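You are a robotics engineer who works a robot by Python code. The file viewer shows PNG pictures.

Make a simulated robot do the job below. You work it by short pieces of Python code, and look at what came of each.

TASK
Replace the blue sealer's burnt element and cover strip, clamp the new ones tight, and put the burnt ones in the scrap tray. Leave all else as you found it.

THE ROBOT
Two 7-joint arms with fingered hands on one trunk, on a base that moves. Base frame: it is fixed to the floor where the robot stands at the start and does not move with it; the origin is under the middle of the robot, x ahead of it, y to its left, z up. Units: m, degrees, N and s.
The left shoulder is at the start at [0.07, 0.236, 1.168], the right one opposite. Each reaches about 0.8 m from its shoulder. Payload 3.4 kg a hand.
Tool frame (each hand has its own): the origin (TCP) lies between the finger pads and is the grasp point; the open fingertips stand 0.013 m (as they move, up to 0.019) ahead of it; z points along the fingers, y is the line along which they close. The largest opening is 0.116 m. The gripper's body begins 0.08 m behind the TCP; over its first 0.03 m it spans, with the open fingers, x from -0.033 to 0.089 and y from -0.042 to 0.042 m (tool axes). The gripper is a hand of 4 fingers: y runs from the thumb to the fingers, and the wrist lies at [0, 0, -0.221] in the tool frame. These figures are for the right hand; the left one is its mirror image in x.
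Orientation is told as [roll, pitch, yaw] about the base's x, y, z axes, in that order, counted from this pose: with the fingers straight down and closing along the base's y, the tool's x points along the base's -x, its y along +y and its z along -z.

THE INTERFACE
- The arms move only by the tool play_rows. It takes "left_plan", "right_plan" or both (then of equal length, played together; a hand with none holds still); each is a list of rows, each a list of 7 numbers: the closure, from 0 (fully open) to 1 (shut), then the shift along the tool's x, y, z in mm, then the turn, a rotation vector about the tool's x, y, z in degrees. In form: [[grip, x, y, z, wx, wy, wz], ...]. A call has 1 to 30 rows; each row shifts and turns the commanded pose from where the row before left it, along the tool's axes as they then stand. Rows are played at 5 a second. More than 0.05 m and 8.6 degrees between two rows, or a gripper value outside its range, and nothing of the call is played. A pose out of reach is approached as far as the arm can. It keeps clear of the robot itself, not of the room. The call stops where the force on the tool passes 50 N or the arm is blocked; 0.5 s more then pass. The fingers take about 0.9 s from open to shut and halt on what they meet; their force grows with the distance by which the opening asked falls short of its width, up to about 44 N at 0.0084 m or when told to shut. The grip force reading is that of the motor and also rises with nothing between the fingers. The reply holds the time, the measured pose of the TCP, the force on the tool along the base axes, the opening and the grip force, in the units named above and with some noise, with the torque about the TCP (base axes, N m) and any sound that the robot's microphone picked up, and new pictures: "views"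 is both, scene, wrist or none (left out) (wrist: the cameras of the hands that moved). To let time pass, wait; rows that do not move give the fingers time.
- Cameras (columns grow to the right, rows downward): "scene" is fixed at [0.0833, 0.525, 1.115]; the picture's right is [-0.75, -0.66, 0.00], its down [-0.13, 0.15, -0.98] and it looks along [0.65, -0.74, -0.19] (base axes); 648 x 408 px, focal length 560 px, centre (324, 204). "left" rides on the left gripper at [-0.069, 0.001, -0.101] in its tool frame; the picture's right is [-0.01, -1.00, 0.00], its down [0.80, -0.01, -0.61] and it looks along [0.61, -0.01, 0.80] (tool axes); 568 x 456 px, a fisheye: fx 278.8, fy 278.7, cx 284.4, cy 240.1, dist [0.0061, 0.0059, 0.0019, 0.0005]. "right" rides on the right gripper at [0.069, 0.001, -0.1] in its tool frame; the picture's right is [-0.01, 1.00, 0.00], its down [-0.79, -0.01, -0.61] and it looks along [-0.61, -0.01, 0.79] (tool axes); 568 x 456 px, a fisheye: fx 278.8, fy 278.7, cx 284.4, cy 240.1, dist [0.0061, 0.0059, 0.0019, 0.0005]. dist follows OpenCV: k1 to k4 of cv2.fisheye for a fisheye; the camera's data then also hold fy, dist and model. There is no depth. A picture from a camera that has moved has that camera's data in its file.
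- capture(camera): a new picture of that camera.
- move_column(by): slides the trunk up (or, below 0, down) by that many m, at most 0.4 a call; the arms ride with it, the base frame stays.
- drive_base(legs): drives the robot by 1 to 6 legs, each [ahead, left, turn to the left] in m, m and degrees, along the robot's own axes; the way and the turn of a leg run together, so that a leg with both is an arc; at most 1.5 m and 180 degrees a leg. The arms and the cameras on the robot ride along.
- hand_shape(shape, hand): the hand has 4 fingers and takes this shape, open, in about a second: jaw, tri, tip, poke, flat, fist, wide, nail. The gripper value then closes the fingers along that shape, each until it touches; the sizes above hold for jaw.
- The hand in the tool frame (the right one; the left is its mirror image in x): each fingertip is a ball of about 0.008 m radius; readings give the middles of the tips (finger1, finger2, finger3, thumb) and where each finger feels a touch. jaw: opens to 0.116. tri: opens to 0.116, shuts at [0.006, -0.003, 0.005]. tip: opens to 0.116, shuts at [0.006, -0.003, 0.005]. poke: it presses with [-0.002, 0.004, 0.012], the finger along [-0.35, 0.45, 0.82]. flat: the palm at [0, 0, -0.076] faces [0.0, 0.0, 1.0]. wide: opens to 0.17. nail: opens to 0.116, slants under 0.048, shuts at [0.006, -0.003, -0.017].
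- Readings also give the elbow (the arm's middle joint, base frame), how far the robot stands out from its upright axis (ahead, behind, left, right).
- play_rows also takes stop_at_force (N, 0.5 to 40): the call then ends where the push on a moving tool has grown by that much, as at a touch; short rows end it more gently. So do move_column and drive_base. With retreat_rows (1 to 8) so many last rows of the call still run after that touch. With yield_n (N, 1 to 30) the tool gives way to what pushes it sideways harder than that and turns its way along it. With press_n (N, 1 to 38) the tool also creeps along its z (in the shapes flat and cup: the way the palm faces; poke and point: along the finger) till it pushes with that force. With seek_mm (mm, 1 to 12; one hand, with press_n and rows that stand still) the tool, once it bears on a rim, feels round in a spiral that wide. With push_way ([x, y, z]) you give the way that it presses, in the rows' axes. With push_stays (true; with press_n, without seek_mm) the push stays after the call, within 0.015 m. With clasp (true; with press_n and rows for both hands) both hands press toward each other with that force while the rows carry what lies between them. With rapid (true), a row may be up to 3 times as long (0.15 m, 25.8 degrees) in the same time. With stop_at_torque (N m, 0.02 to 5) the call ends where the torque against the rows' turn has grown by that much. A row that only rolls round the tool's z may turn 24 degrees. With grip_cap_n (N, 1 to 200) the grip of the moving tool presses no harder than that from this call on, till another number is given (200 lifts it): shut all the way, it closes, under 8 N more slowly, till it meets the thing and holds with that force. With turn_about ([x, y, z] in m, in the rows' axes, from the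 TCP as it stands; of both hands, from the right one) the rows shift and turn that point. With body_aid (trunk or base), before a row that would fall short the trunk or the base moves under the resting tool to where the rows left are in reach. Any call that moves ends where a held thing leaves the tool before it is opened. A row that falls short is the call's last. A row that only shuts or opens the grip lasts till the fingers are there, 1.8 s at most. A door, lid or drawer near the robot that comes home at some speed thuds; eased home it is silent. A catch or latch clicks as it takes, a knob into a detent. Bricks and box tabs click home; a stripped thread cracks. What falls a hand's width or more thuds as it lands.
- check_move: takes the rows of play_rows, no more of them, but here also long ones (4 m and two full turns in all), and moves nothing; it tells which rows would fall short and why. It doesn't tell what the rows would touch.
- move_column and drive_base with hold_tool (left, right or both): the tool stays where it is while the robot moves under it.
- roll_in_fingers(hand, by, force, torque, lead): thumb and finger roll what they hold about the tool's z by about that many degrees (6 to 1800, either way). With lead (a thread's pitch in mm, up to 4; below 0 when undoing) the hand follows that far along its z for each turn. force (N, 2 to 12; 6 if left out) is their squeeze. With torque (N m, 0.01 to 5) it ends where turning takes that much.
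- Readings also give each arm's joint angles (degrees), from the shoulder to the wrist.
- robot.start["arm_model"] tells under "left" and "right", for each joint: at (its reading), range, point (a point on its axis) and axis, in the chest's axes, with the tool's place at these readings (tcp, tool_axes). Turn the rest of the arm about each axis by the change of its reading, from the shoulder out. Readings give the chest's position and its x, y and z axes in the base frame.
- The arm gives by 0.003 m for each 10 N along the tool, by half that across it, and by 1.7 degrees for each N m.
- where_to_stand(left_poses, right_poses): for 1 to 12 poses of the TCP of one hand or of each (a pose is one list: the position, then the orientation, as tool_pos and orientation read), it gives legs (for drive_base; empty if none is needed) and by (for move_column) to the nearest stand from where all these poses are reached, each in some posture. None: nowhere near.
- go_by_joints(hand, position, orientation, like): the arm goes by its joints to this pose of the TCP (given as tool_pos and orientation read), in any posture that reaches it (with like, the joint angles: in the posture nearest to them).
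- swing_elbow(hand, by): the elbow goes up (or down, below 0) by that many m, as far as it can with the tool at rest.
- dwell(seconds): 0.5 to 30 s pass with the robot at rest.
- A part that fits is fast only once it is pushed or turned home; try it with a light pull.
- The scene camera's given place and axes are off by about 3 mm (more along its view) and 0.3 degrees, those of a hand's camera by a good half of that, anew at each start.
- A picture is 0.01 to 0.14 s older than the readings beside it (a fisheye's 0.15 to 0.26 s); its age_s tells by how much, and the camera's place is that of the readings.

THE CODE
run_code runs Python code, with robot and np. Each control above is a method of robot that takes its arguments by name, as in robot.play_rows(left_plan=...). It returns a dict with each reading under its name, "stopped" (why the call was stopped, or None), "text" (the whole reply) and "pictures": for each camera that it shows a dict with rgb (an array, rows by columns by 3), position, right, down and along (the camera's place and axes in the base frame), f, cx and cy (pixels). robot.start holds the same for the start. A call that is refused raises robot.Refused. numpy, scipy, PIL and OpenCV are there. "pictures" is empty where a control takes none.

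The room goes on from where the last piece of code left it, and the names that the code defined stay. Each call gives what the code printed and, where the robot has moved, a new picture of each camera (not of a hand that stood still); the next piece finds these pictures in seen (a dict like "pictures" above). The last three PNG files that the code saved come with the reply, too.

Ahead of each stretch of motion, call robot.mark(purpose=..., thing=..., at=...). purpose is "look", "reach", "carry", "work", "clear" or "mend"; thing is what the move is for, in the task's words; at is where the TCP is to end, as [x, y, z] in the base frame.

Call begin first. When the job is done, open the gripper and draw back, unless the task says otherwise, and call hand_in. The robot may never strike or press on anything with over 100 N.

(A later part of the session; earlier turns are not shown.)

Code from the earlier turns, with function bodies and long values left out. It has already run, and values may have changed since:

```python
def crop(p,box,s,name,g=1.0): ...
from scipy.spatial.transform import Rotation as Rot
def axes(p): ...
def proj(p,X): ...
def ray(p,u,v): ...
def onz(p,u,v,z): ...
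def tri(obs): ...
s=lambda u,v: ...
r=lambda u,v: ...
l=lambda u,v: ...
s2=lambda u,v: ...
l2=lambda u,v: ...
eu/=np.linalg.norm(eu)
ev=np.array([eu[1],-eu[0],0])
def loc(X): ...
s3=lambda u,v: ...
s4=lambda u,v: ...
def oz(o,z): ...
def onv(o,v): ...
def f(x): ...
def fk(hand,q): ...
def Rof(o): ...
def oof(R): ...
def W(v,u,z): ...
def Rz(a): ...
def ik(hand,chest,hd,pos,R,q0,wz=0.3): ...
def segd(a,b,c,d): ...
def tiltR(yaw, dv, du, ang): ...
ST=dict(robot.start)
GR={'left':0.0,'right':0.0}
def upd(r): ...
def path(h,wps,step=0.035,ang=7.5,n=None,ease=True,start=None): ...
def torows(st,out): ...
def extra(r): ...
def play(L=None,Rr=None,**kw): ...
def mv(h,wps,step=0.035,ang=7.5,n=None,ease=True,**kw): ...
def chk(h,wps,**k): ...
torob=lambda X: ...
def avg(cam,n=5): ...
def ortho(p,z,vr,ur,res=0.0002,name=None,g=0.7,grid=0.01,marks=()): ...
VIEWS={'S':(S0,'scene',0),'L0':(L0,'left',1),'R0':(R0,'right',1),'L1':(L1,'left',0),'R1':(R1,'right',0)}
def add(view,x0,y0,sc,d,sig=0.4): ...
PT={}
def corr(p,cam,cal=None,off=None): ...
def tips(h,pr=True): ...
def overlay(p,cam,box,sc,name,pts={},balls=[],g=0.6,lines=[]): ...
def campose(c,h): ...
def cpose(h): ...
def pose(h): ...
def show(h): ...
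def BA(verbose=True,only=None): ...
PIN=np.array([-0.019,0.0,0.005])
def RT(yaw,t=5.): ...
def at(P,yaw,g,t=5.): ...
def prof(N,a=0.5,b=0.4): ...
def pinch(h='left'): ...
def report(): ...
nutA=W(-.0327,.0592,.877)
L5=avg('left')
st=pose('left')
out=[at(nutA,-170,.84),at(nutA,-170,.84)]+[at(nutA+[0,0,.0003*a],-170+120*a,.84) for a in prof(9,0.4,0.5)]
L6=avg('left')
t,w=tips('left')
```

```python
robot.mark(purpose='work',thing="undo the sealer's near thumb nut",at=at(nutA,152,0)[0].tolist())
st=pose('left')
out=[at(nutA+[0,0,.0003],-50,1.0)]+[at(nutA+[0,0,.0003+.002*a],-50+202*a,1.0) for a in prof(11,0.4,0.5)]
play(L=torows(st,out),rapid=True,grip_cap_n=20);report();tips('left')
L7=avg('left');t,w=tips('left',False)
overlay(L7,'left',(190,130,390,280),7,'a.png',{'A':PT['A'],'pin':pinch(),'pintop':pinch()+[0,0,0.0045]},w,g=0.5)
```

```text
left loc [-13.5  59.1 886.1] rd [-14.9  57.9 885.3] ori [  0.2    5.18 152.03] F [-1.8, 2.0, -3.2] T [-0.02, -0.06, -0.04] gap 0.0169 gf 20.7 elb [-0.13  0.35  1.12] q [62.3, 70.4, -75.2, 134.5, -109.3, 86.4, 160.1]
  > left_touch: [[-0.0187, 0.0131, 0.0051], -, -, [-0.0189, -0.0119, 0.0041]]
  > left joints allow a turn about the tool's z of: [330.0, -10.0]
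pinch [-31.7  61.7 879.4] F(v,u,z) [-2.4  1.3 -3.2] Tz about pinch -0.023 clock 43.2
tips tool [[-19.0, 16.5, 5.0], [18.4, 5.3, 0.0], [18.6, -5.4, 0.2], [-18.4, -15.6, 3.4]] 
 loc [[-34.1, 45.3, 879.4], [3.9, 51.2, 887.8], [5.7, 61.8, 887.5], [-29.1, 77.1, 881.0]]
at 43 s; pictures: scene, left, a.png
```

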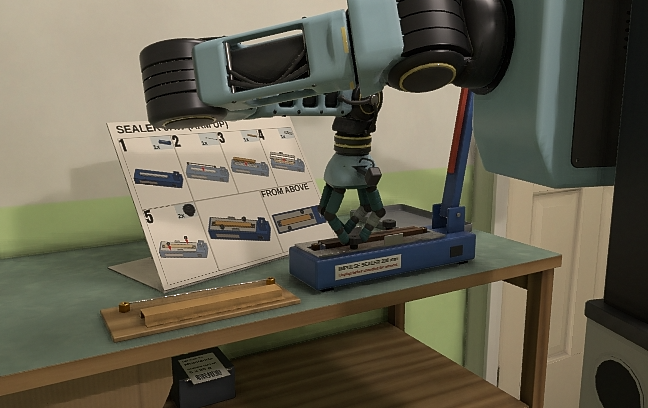

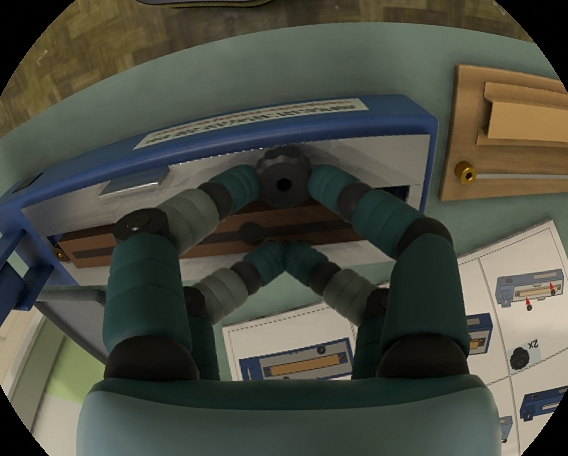

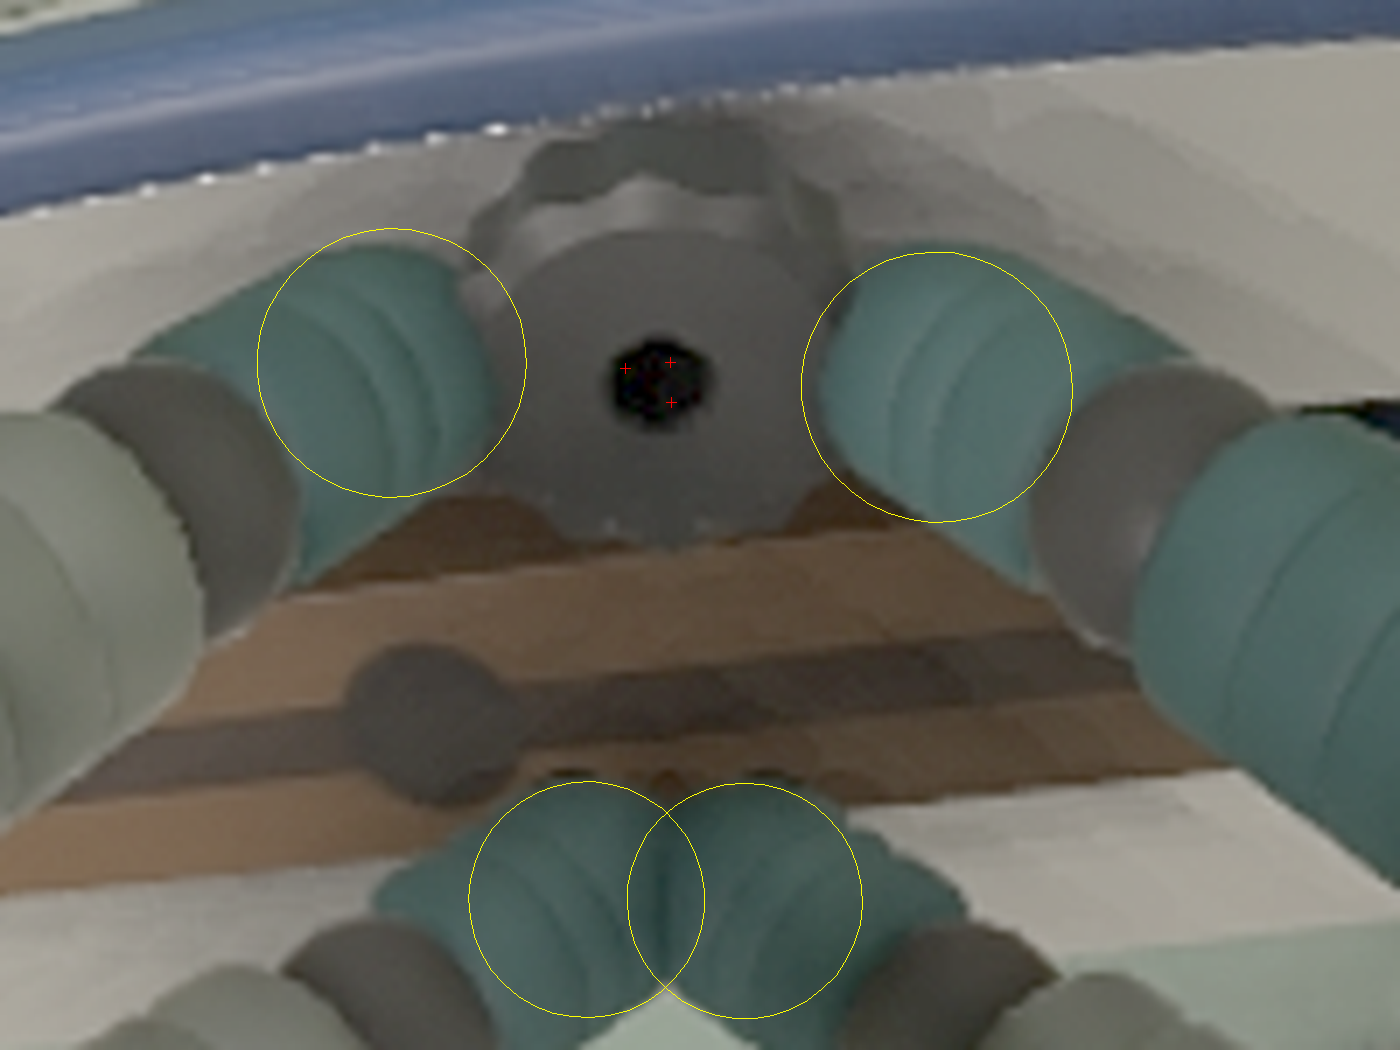

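```python
def wind(P,y0,y1,g=0.70,P0=None,views=None):
    st=pose('left');P0=st[0]+st[1]@PIN if P0 is None else P0
    N=int(np.ceil(abs(y1-y0)/24.5+1.1))
    out=[at(P0,y0,g)]+[at(P+(P0-P)*max(0,1-4*a),y0+(y1-y0)*a,g) for a in prof(N,0.4,0.5)]
    r=play(L=torows(st,out),rapid=True);report();return r
def stroke(P,y0,y1,dz,cap=15,close=True,**kw):
    st=pose('left');N=int(np.ceil(abs(y1-y0)/22+1.1))
    out=([at(P,y0,1.0)]*2 if close else [])+[at(P+[0,0,dz*a],y0+(y1-y0)*a,1.0) for a in prof(N,0.4,0.5)]
    r=play(L=torows(st,out),rapid=True,grip_cap_n=cap,**kw);report();return r
def nutview(name='a.png'):
    p=avg('left',3);t,w=tips('left',False)
    overlay(p,'left',(215,130,355,240),7,name,{'pin':pinch(),'pintop':pinch()+[0,0,0.0045]},w,g=0.5);return p
nutA=W(-.0327,.0590,.877)
wind(nutA,152,-170);L8=nutview('a.png')
stroke(nutA,-170,152,0.0028);L9=nutview('b.png')
```

```text
left loc [-18.   65.7 885.1] rd [-17.7  64.7 885.2] ori [  -0.21    5.3  -169.99] F [0.3, 0.1, 0.4] T [0.01, -0.03, -0.04] gap 0.0342 gf 0.1 elb [-0.11  0.35  1.14] q [74.0, 69.5, -87.0, 134.4, -107.4, 87.4, -159.7]
  > left joints allow a turn about the tool's z of: [10.0, -330.0]
pinch [-34.   56.5 878.3] F(v,u,z) [0.2 0.2 0.4] Tz about pinch -0.039 clock 47.8
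left loc [-14.9  57.  883.3] rd [-15.7  55.8 883.2] ori [  0.33   4.8  152.16] F [-5.8, 2.5, -1.6] T [-0.01, -0.03, -0.04] gap 0.0145 gf 15.5 elb [-0.13  0.35  1.12] q [59.0, 69.4, -72.7, 133.8, -110.2, 86.9, 160.0]
  > left_touch: [[-0.019, 0.0104, 0.0045], -, -, [-0.0185, -0.0146, 0.0033]]
  > left joints allow a turn about the tool's z of: [330.0, -10.0]
pinch [-33.2  59.6 876.7] F(v,u,z) [-6.3  0.4 -1.6] Tz about pinch -0.049 clock 52.0
at 52 s; pictures: scene, a.png, b.png
```

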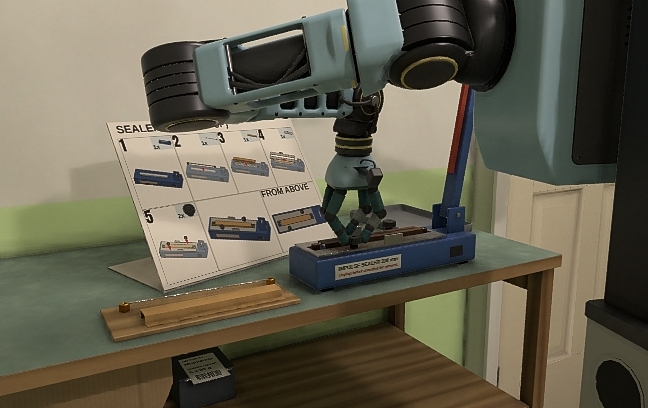

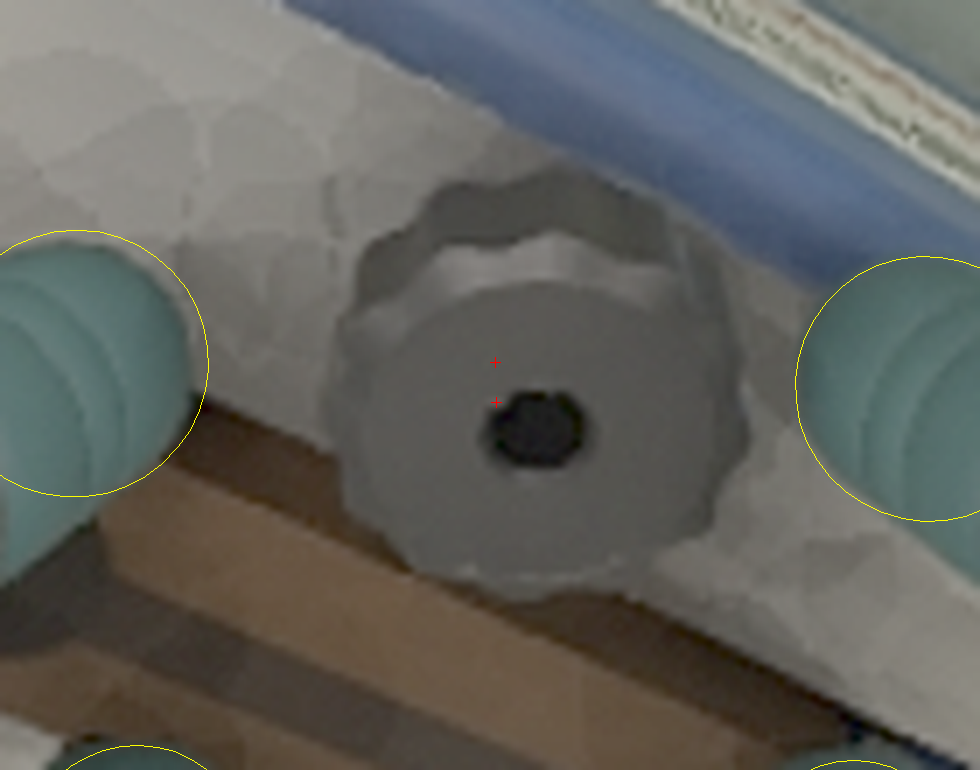

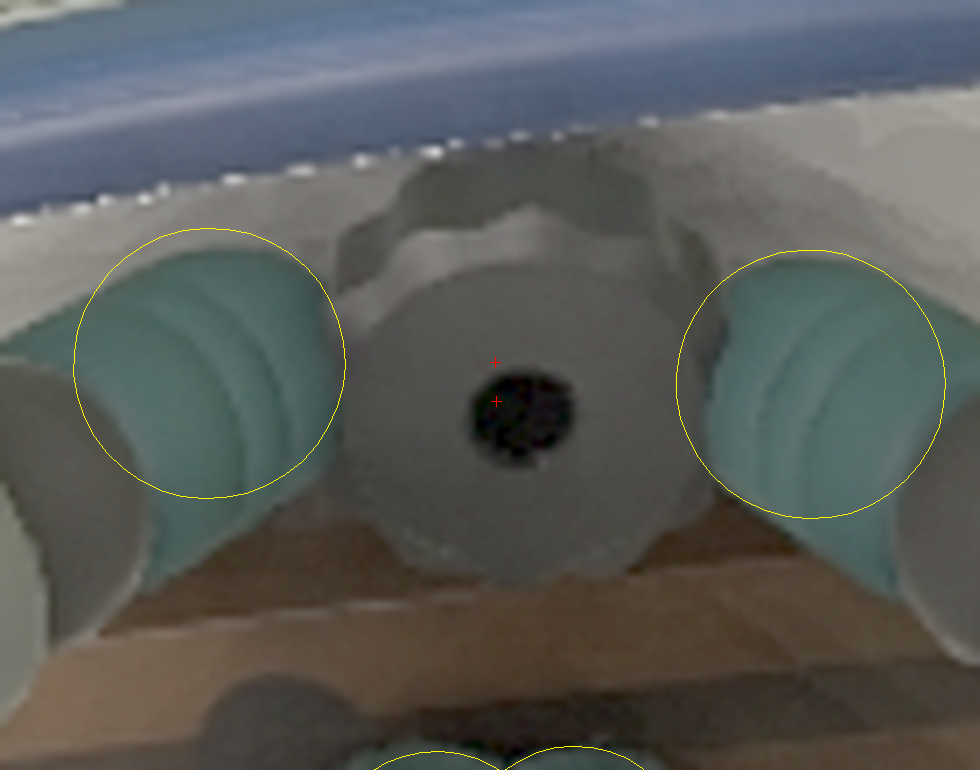

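```python
CMD={}
CMD['left']=at(W(-.03225,.05905,.8790),152,1)[:2]
CMD['right']=pose('right')
def apply(st,rows,tb=None):
    p,R=st
    for r in rows:
        p=p+R@np.array(r[1:4])/1000;R=R@Rot.from_rotvec(np.radians(r[4:7])).as_matrix()
    return p,R
def blend(h,k):
    p,R=CMD[h];q,Q=pose(h);F=np.array(ST[h+'_contact_force'])
    if np.linalg.norm(F)>2: q=q-F*np.array([.00015,.00015,.0003])
    CMD[h]=(p+k*(q-p),R@Rot.from_rotvec(k*Rot.from_matrix(R.T@Q).as_rotvec()).as_matrix())
def play(L=None,Rr=None,**kw):
    if L is not None: kw['left_plan']=L
    if Rr is not None: kw['right_plan']=Rr
    r=upd(robot.play_rows(**kw))
    for h,rows in [('left',L),('right',Rr)]:
        if rows is None: continue
        GR[h]=rows[-1][0];CMD[h]=apply(CMD[h],rows)
        d=pose(h)[0]-CMD[h][0];show(h);print('   meas-cmd',(1000*np.array([d@ev,d@eu,d[2]])).round(1))
        if r['stopped'] or 'press_n' in kw or 'yield_n' in kw: blend(h,1.0)
        elif np.linalg.norm(ST[h+'_contact_force'])<2.5: blend(h,0.25)
    if r['stopped']: print('STOPPED',r['stopped'])
    extra(r);return r
def mv(h,wps,step=0.035,ang=7.5,n=None,ease=True,**kw):
    rows=torows(*path(h,wps,step,ang,n,ease,start=CMD[h]))
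    return play(L=rows,**kw) if h=='left' else play(Rr=rows,**kw)
def go(h,out,**kw):
    rows=torows(CMD[h],out)
    return play(L=rows,**kw) if h=='left' else play(Rr=rows,**kw)
def cpin(): return CMD['left'][0]+CMD['left'][1]@PIN
def wind(P,y0,y1,g=0.70):
    P0=cpin();N=int(np.ceil(abs(y1-y0)/24.5+1.1))
    out=[at(P0,y0,g)]+[at(P+(P0-P)*max(0,1-4*a),y0+(y1-y0)*a,g) for a in prof(N,0.4,0.5)]
    r=go('left',out,rapid=True);report();return r
def stroke(P,y0,y1,dz,cap=15,close=True,**kw):
    N=int(np.ceil(abs(y1-y0)/22+1.1))
    out=([at(P,y0,1.0)]*2 if close else [])+[at(P+[0,0,dz*a],y0+(y1-y0)*a,1.0) for a in prof(N,0.4,0.5)]
    r=go('left',out,rapid=True,grip_cap_n=cap,**kw);report();return r
robot.mark(purpose='work',thing="draw the near thumb nut off its stud",at=at(W(-.0337,.059,.887),152,1)[0].tolist())
go('left',[at(W(-.0337,.059,z),152,1) for z in [.8805,.882,.884,.887]],stop_at_force=5);report();L10=nutview()
```

```text
left loc [-15.2  55.5 881.9] rd [-16.2  56.  883.3] ori [  0.39   4.9  152.3 ] F [-1.8, 1.1, 0.2] T [-0.01, -0.02, 0.02] gap 0.0144 gf 15.0 elb [-0.12  0.35  1.12] q [58.7, 69.9, -72.5, 134.3, -110.4, 86.6, 160.3]
   meas-cmd [  0.2  -0.8 -11.7]
STOPPED stopped in row 3 (left hand): the force on the tool changed by as much as was asked; the commanded pose now lies on the row's line, as far along as the tool got
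  > left_touch: [[-0.0176, 0.0109, 0.0034], -, -, [-0.018, -0.0135, 0.0039]]
  > left joints allow a turn about the tool's z of: [330.0, -10.0]
  > stopped in row 3 (left hand): the force on the tool changed by as much as was asked; the commanded pose now lies on the row's line, as far along as the tool got
pinch [-33.5  58.  875.3] F(v,u,z) [-2.1  0.4  0.2] Tz about pinch 0.023 clock 53.1
at 53 s; pictures: scene, a.png
```

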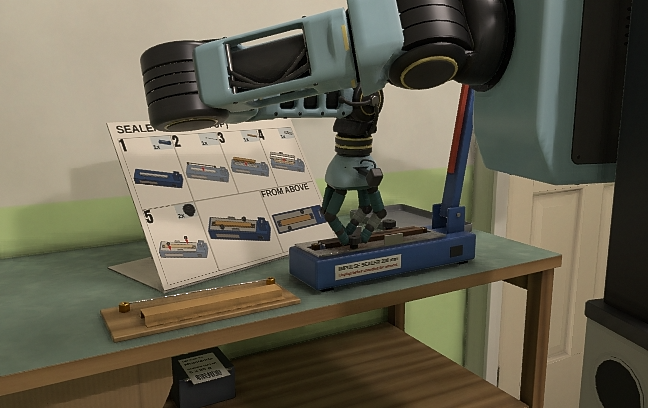

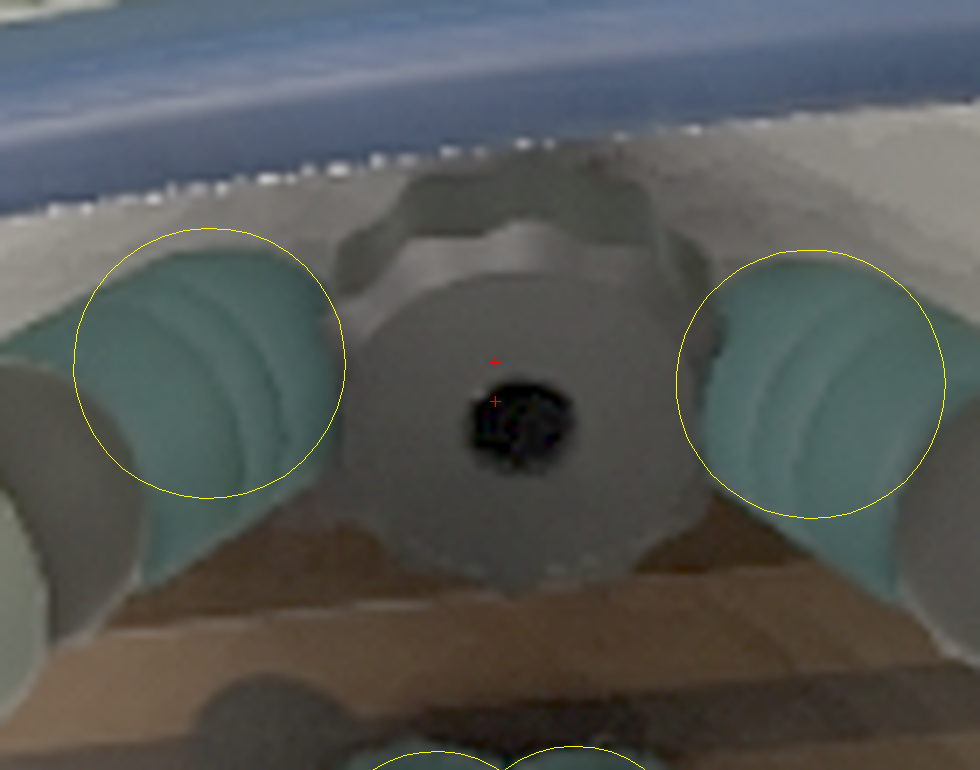

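```python
nutA=W(-.0330,.0588,.8775)
robot.mark(purpose='work',thing="undo the sealer's near thumb nut",at=at(nutA,152,1)[0].tolist())
wind(nutA,152,-170);L11=nutview('a.png');S11=avg('scene')
crop(S11,(330,215,380,260),16,'c.png',0.6)
```

```text
left loc [-17.1  69.4 887.5] rd [-16.3  67.5 887.7] ori [  -0.09    5.06 -170.42] F [0.2, 0.3, 0.1] T [0.01, 0.02, 0.01] gap 0.033 gf 0.1 elb [-0.12  0.35  1.14] q [71.1, 70.4, -84.3, 134.4, -107.8, 87.5, -161.1]
   meas-cmd [-0.2  1.5  3.4]
  > left joints allow a turn about the tool's z of: [10.0, -330.0]
pinch [-33.3  60.4 880.9] F(v,u,z) [0.1 0.3 0.1] Tz about pinch 0.015 clock 56.9
at 57 s; pictures: scene, left, a.png, c.png
```

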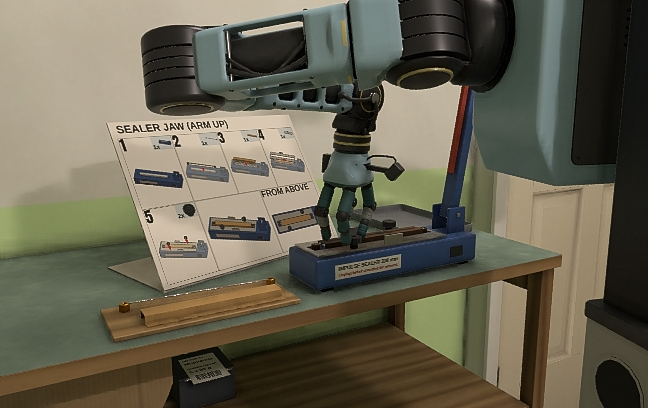

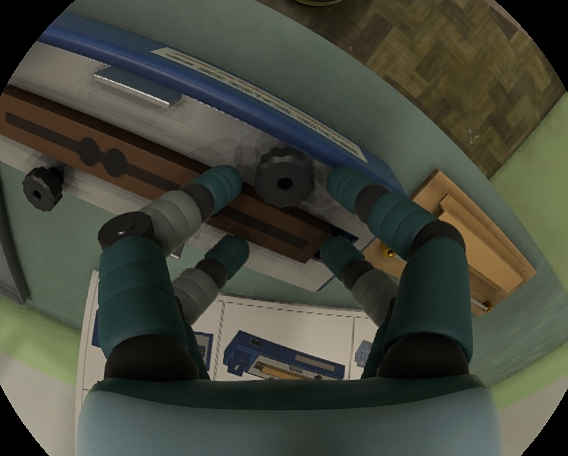

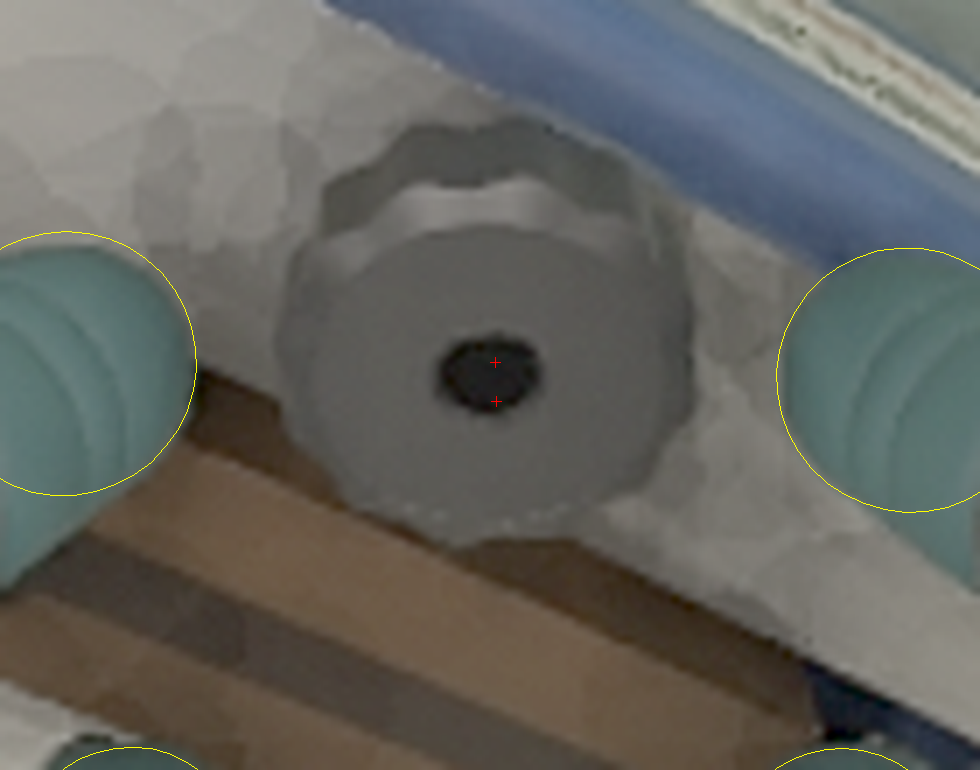

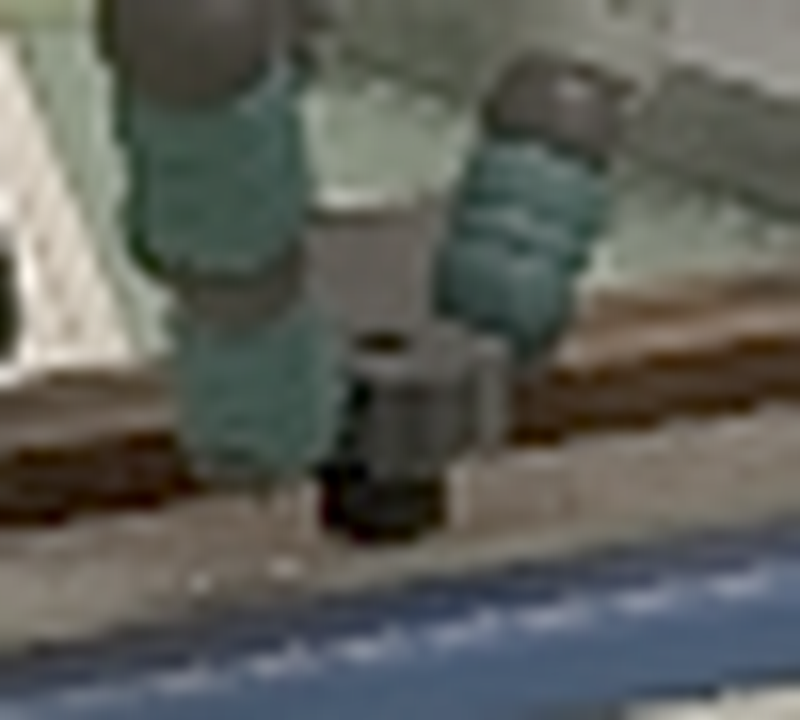

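```python
nutA=W(-.0331,.0588,.8773)
stroke(nutA,-170,152,0.0045);L12=nutview('a.png');S12=avg('scene')
crop(S12,(330,215,380,260),16,'c.png',0.6);print(ST['chest position'])
```

```text
left loc [-14.   58.4 887.5] rd [-13.5  57.4 888.7] ori [ -0.06   4.98 151.77] F [-3.1, -2.0, -1.3] T [-0.06, -0.09, -0.02] gap 0.0143 gf 15.2 elb [-0.13  0.35  1.12] q [58.1, 69.9, -70.9, 134.2, -110.0, 87.8, 159.3]
   meas-cmd [ 0.8  2.2 -0.9]
  > left_touch: [[-0.0192, 0.0128, 0.0044], -, -, [-0.0176, -0.0116, 0.0035]]
  > left joints allow a turn about the tool's z of: [330.0, -10.0]
pinch [-32.3  61.1 880.9] F(v,u,z) [-2.2 -2.9 -1.3] Tz about pinch -0.080 clock 61.1
[0.2203, -0.1652, 1.1754]
at 61 s; pictures: scene, left, a.png, c.png
```

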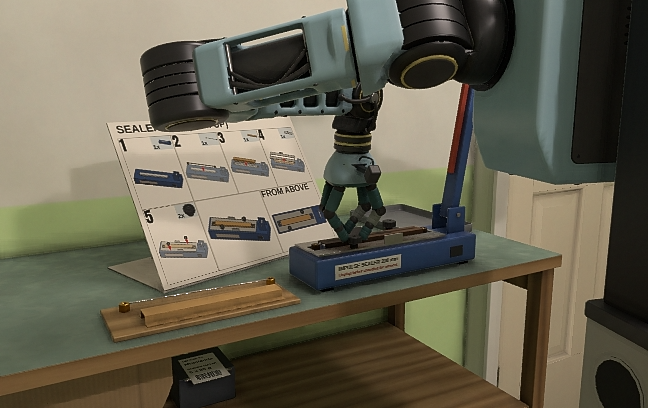

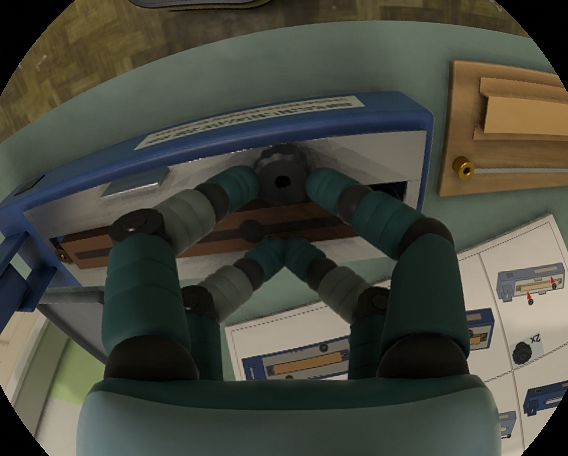

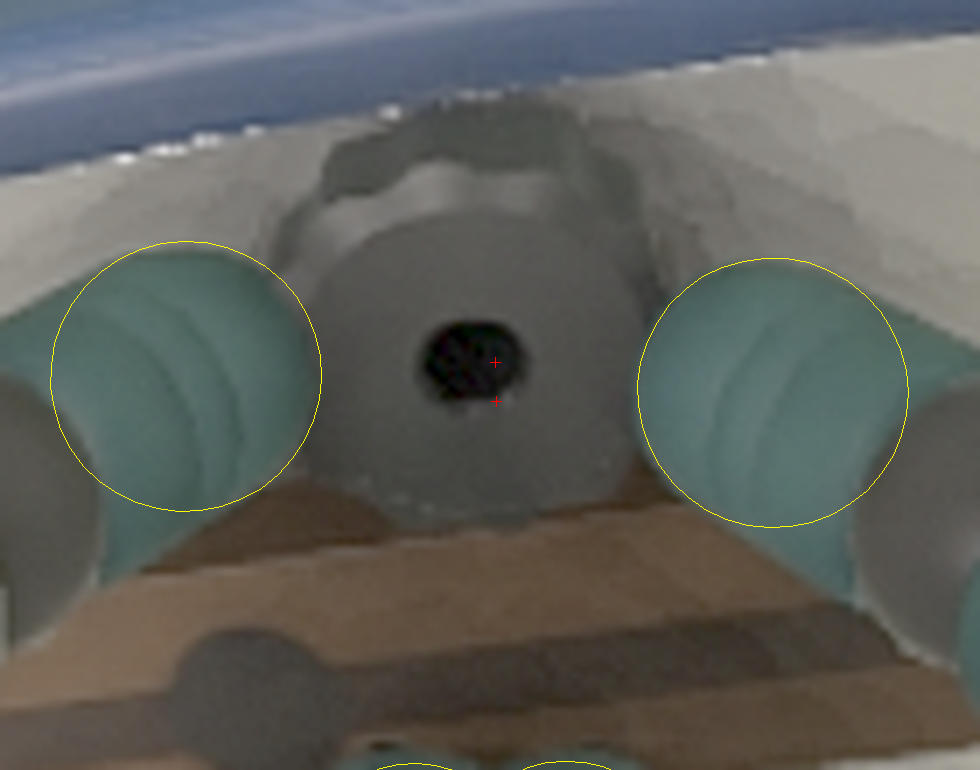

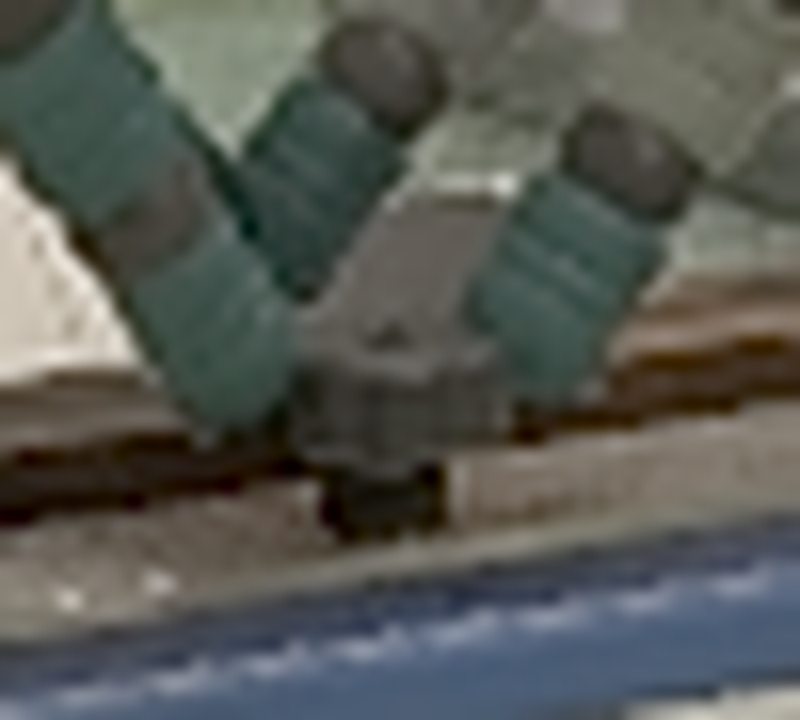

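```python
P=cpin();print(loc(P))
go('left',[at(P+[0,0,z],152,1) for z in [.0015,.003,.005,.008]],stop_at_force=4);report();L13=nutview()
```

```text
[-0.0331  0.0588  0.8818]
left loc [-13.5  58.7 892.4] rd [-14.4  56.5 893.4] ori [ -0.07   4.81 151.8 ] F [1.9, 0.6, 9.7] T [0.11, 0.1, -0.05] gap 0.0125 gf 14.8 elb [-0.13  0.35  1.12] q [58.5, 69.7, -70.3, 134.1, -109.1, 88.5, 159.2]
   meas-cmd [ 1.3  2.5 -4. ]
STOPPED stopped in row 3 (left hand): the force on the tool changed by as much as was asked; the commanded pose now lies on the row's line, as far along as the tool got
  > left_touch: [[-0.0224, 0.0134, 0.0103], -, -, [-0.0173, -0.0113, 0.0099]]
  > left joints allow a turn about the tool's z of: [330.0, -10.0]
  > stopped in row 3 (left hand): the force on the tool changed by as much as was asked; the commanded pose now lies on the row's line, as far along as the tool got
pinch [-31.8  61.4 885.8] F(v,u,z) [1.6 1.2 9.7] Tz about pinch -0.024 clock 62.3
at 62 s; pictures: scene, left, a.png
```

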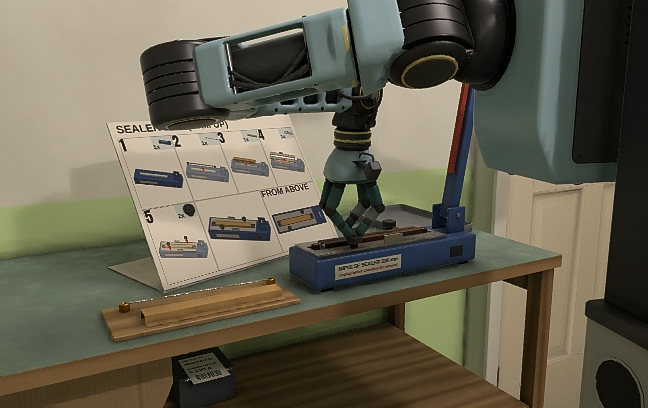

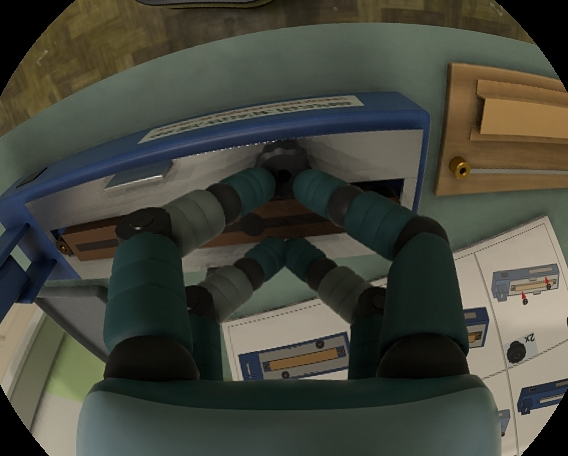

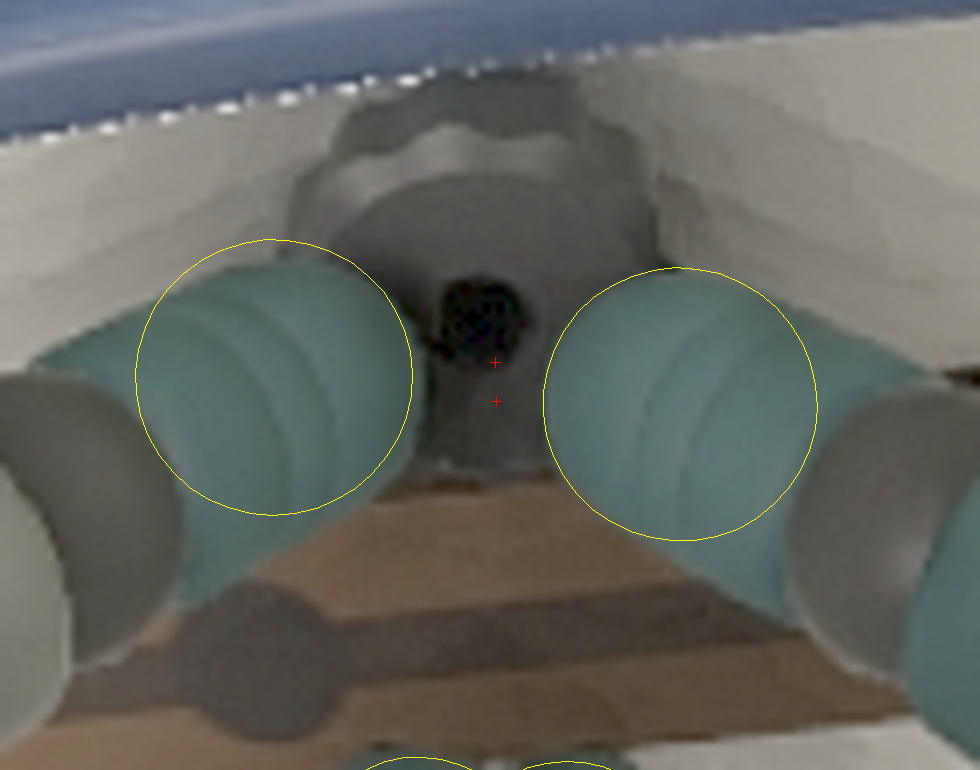

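```python
CMD['left']=at(W(-.0327,.0605,.8845),152,1)[:2]
nutA=W(-.0328,.0592,.8778)
def wind(P,y0,y1,g=0.70,k=4):
    P0=cpin();N=int(np.ceil(abs(y1-y0)/24.5+1.1))
    out=[at(P0,y0,g)]+[at(P+(P0-P)*max(0,1-k*a),y0+(y1-y0)*a,g) for a in prof(N,0.4,0.5)]
    r=go('left',out,rapid=True);report();return r
wind(nutA,152,-170,k=2);L14=nutview('a.png');S14=avg('scene')
crop(S14,(330,215,380,260),16,'c.png',0.6)
```

```text
left loc [-18.2  70.4 882.4] rd [-17.3  68.4 880.6] ori [  -0.22    5.23 -170.71] F [-1.1, 1.5, 4.4] T [-0.06, -0.05, -0.04] gap 0.0358 gf 0.1 elb [-0.12  0.35  1.14] q [70.4, 70.2, -84.9, 133.9, -108.9, 86.8, -161.4]
   meas-cmd [-1.5  2.  -2.1]
  > left_touch: [[-0.0139, 0.0355, 0.0107], [0.0139, 0.0263, 0.0135], -, -]
  > left joints allow a turn about the tool's z of: [10.0, -330.0]
pinch [-34.4  61.5 875.7] F(v,u,z) [-1.5  1.   4.4] Tz about pinch -0.009 clock 67.6
at 68 s; pictures: scene, left, a.png, c.png
```

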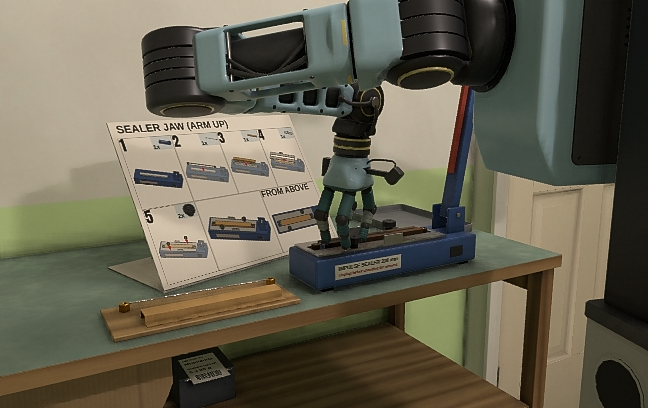

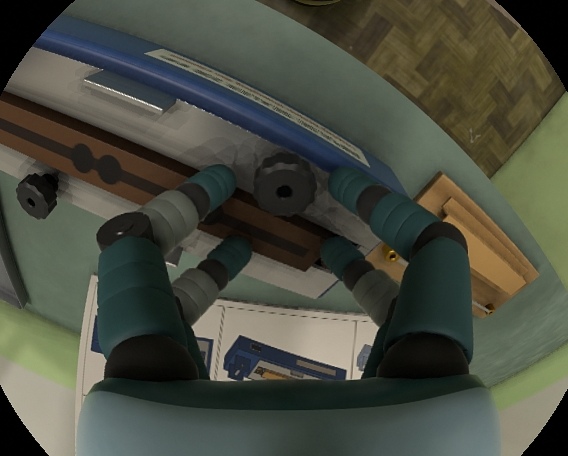

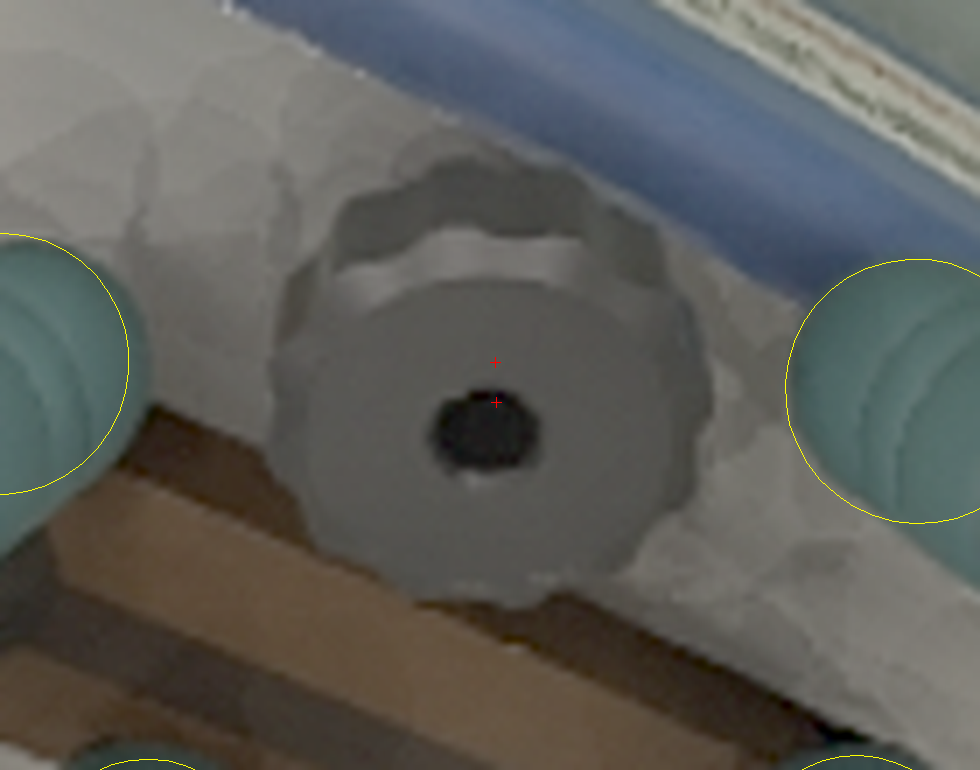

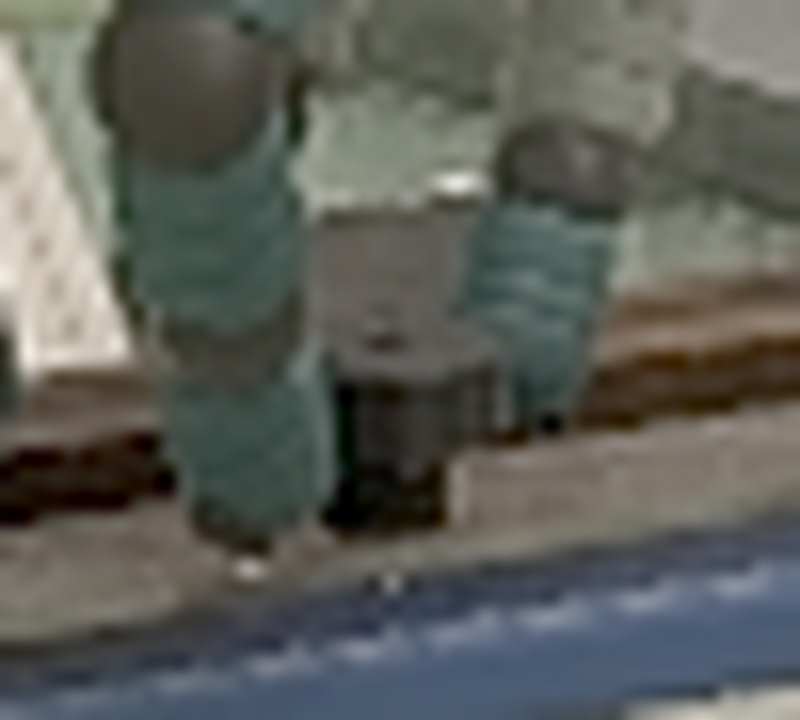

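```python
CMD['left']=at(W(-.0335,.0608,.8746),-170.3,1)[:2]
nutA=W(-.0334,.0602,.8783)
stroke(nutA,-170,152,0.003,cap=18);L15=nutview('a.png');S15=avg('scene')
crop(S15,(330,215,380,260),16,'c.png',0.6)
```

```text
left loc [-15.9  58.  886.5] rd [-15.4  55.8 886.4] ori [ -0.11   4.75 152.17] F [0.5, 4.0, -0.3] T [0.02, 0.01, -0.12] gap 0.0154 gf 18.0 elb [-0.12  0.35  1.12] q [57.6, 69.1, -70.3, 134.1, -110.0, 88.6, 160.1]
   meas-cmd [-0.8  0.5 -1.4]
  > left_touch: [[-0.018, 0.0122, 0.0038], -, -, [-0.0196, -0.0135, 0.0039]]
  > left joints allow a turn about the tool's z of: [330.0, -10.0]
pinch [-34.3  60.6 880. ] F(v,u,z) [-0.9  3.9 -0.3] Tz about pinch -0.050 clock 71.8
at 72 s; pictures: scene, left, a.png, c.png
```

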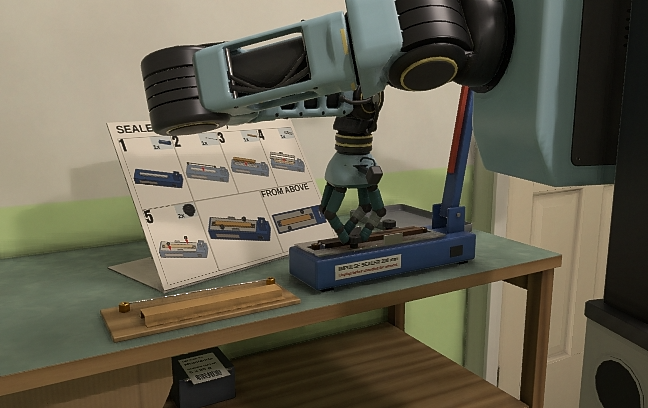

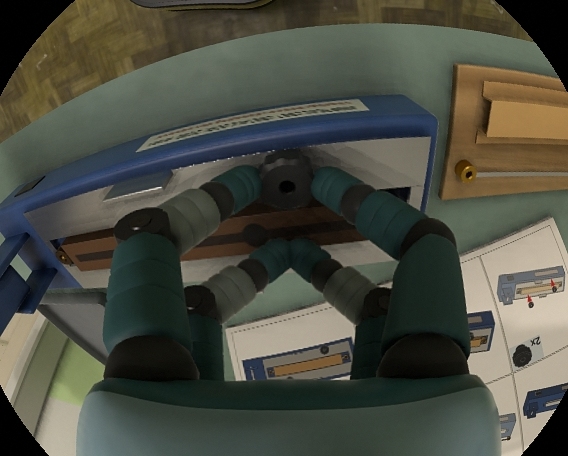

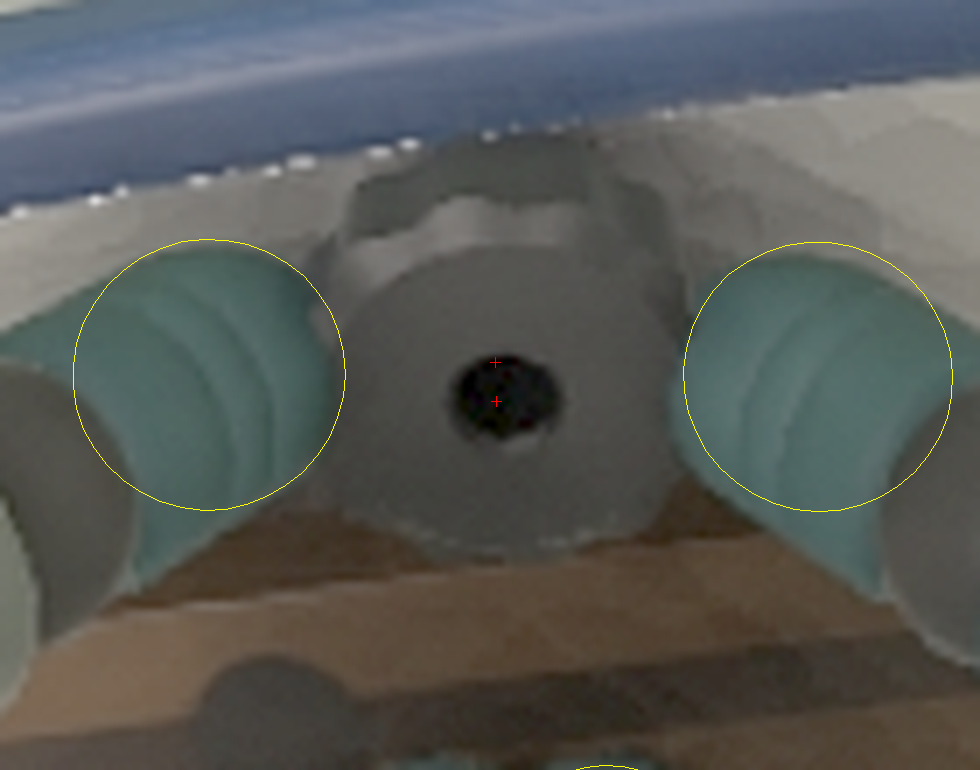

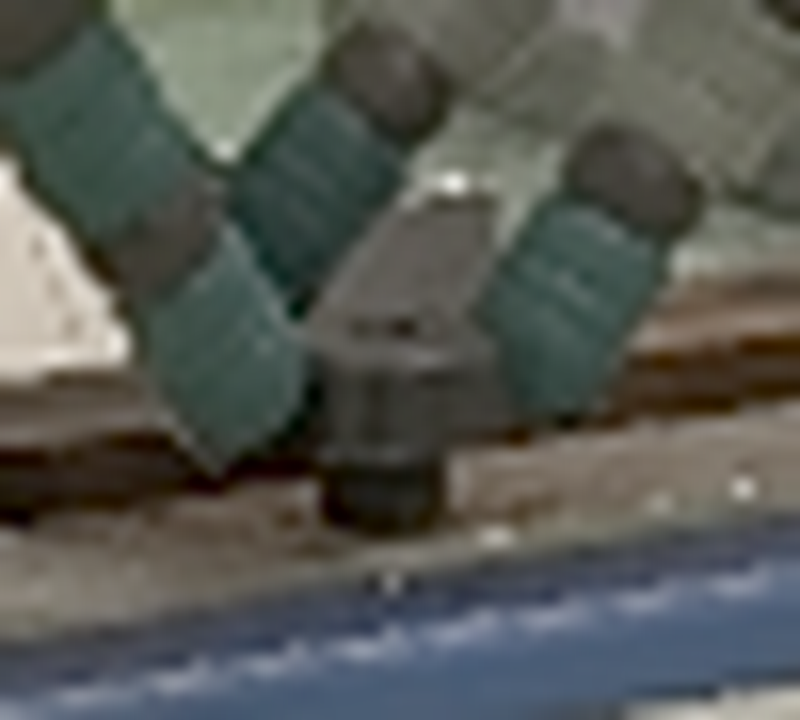

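```python
P=cpin()+0.0005*eu
go('left',[at(P+[0,0,z],152,1) for z in [.0013,.0025,.0025,.0025]]);report();print(ST['left_mean force']);L16=nutview()
```

```text
left loc [-16.2  57.2 887.5] rd [-15.2  55.9 887.8] ori [ -0.09   4.99 151.93] F [-0.6, 0.1, -7.7] T [-0.09, -0.07, 0.01] gap 0.0153 gf 17.5 elb [-0.12  0.35  1.12] q [57.6, 69.5, -70.1, 134.7, -110.1, 88.5, 160.1]
   meas-cmd [-1.1 -0.8 -2.9]
  > left_touch: [[-0.0183, 0.0118, 0.0032], -, -, [-0.0191, -0.0135, 0.0044]]
  > left joints allow a turn about the tool's z of: [330.0, -10.0]
pinch [-34.5  59.9 880.9] F(v,u,z) [-0.6 -0.1 -7.7] Tz about pinch 0.006 clock 72.7
[-0.32, 0.9, -7.35]
at 73 s; pictures: scene, a.png
```

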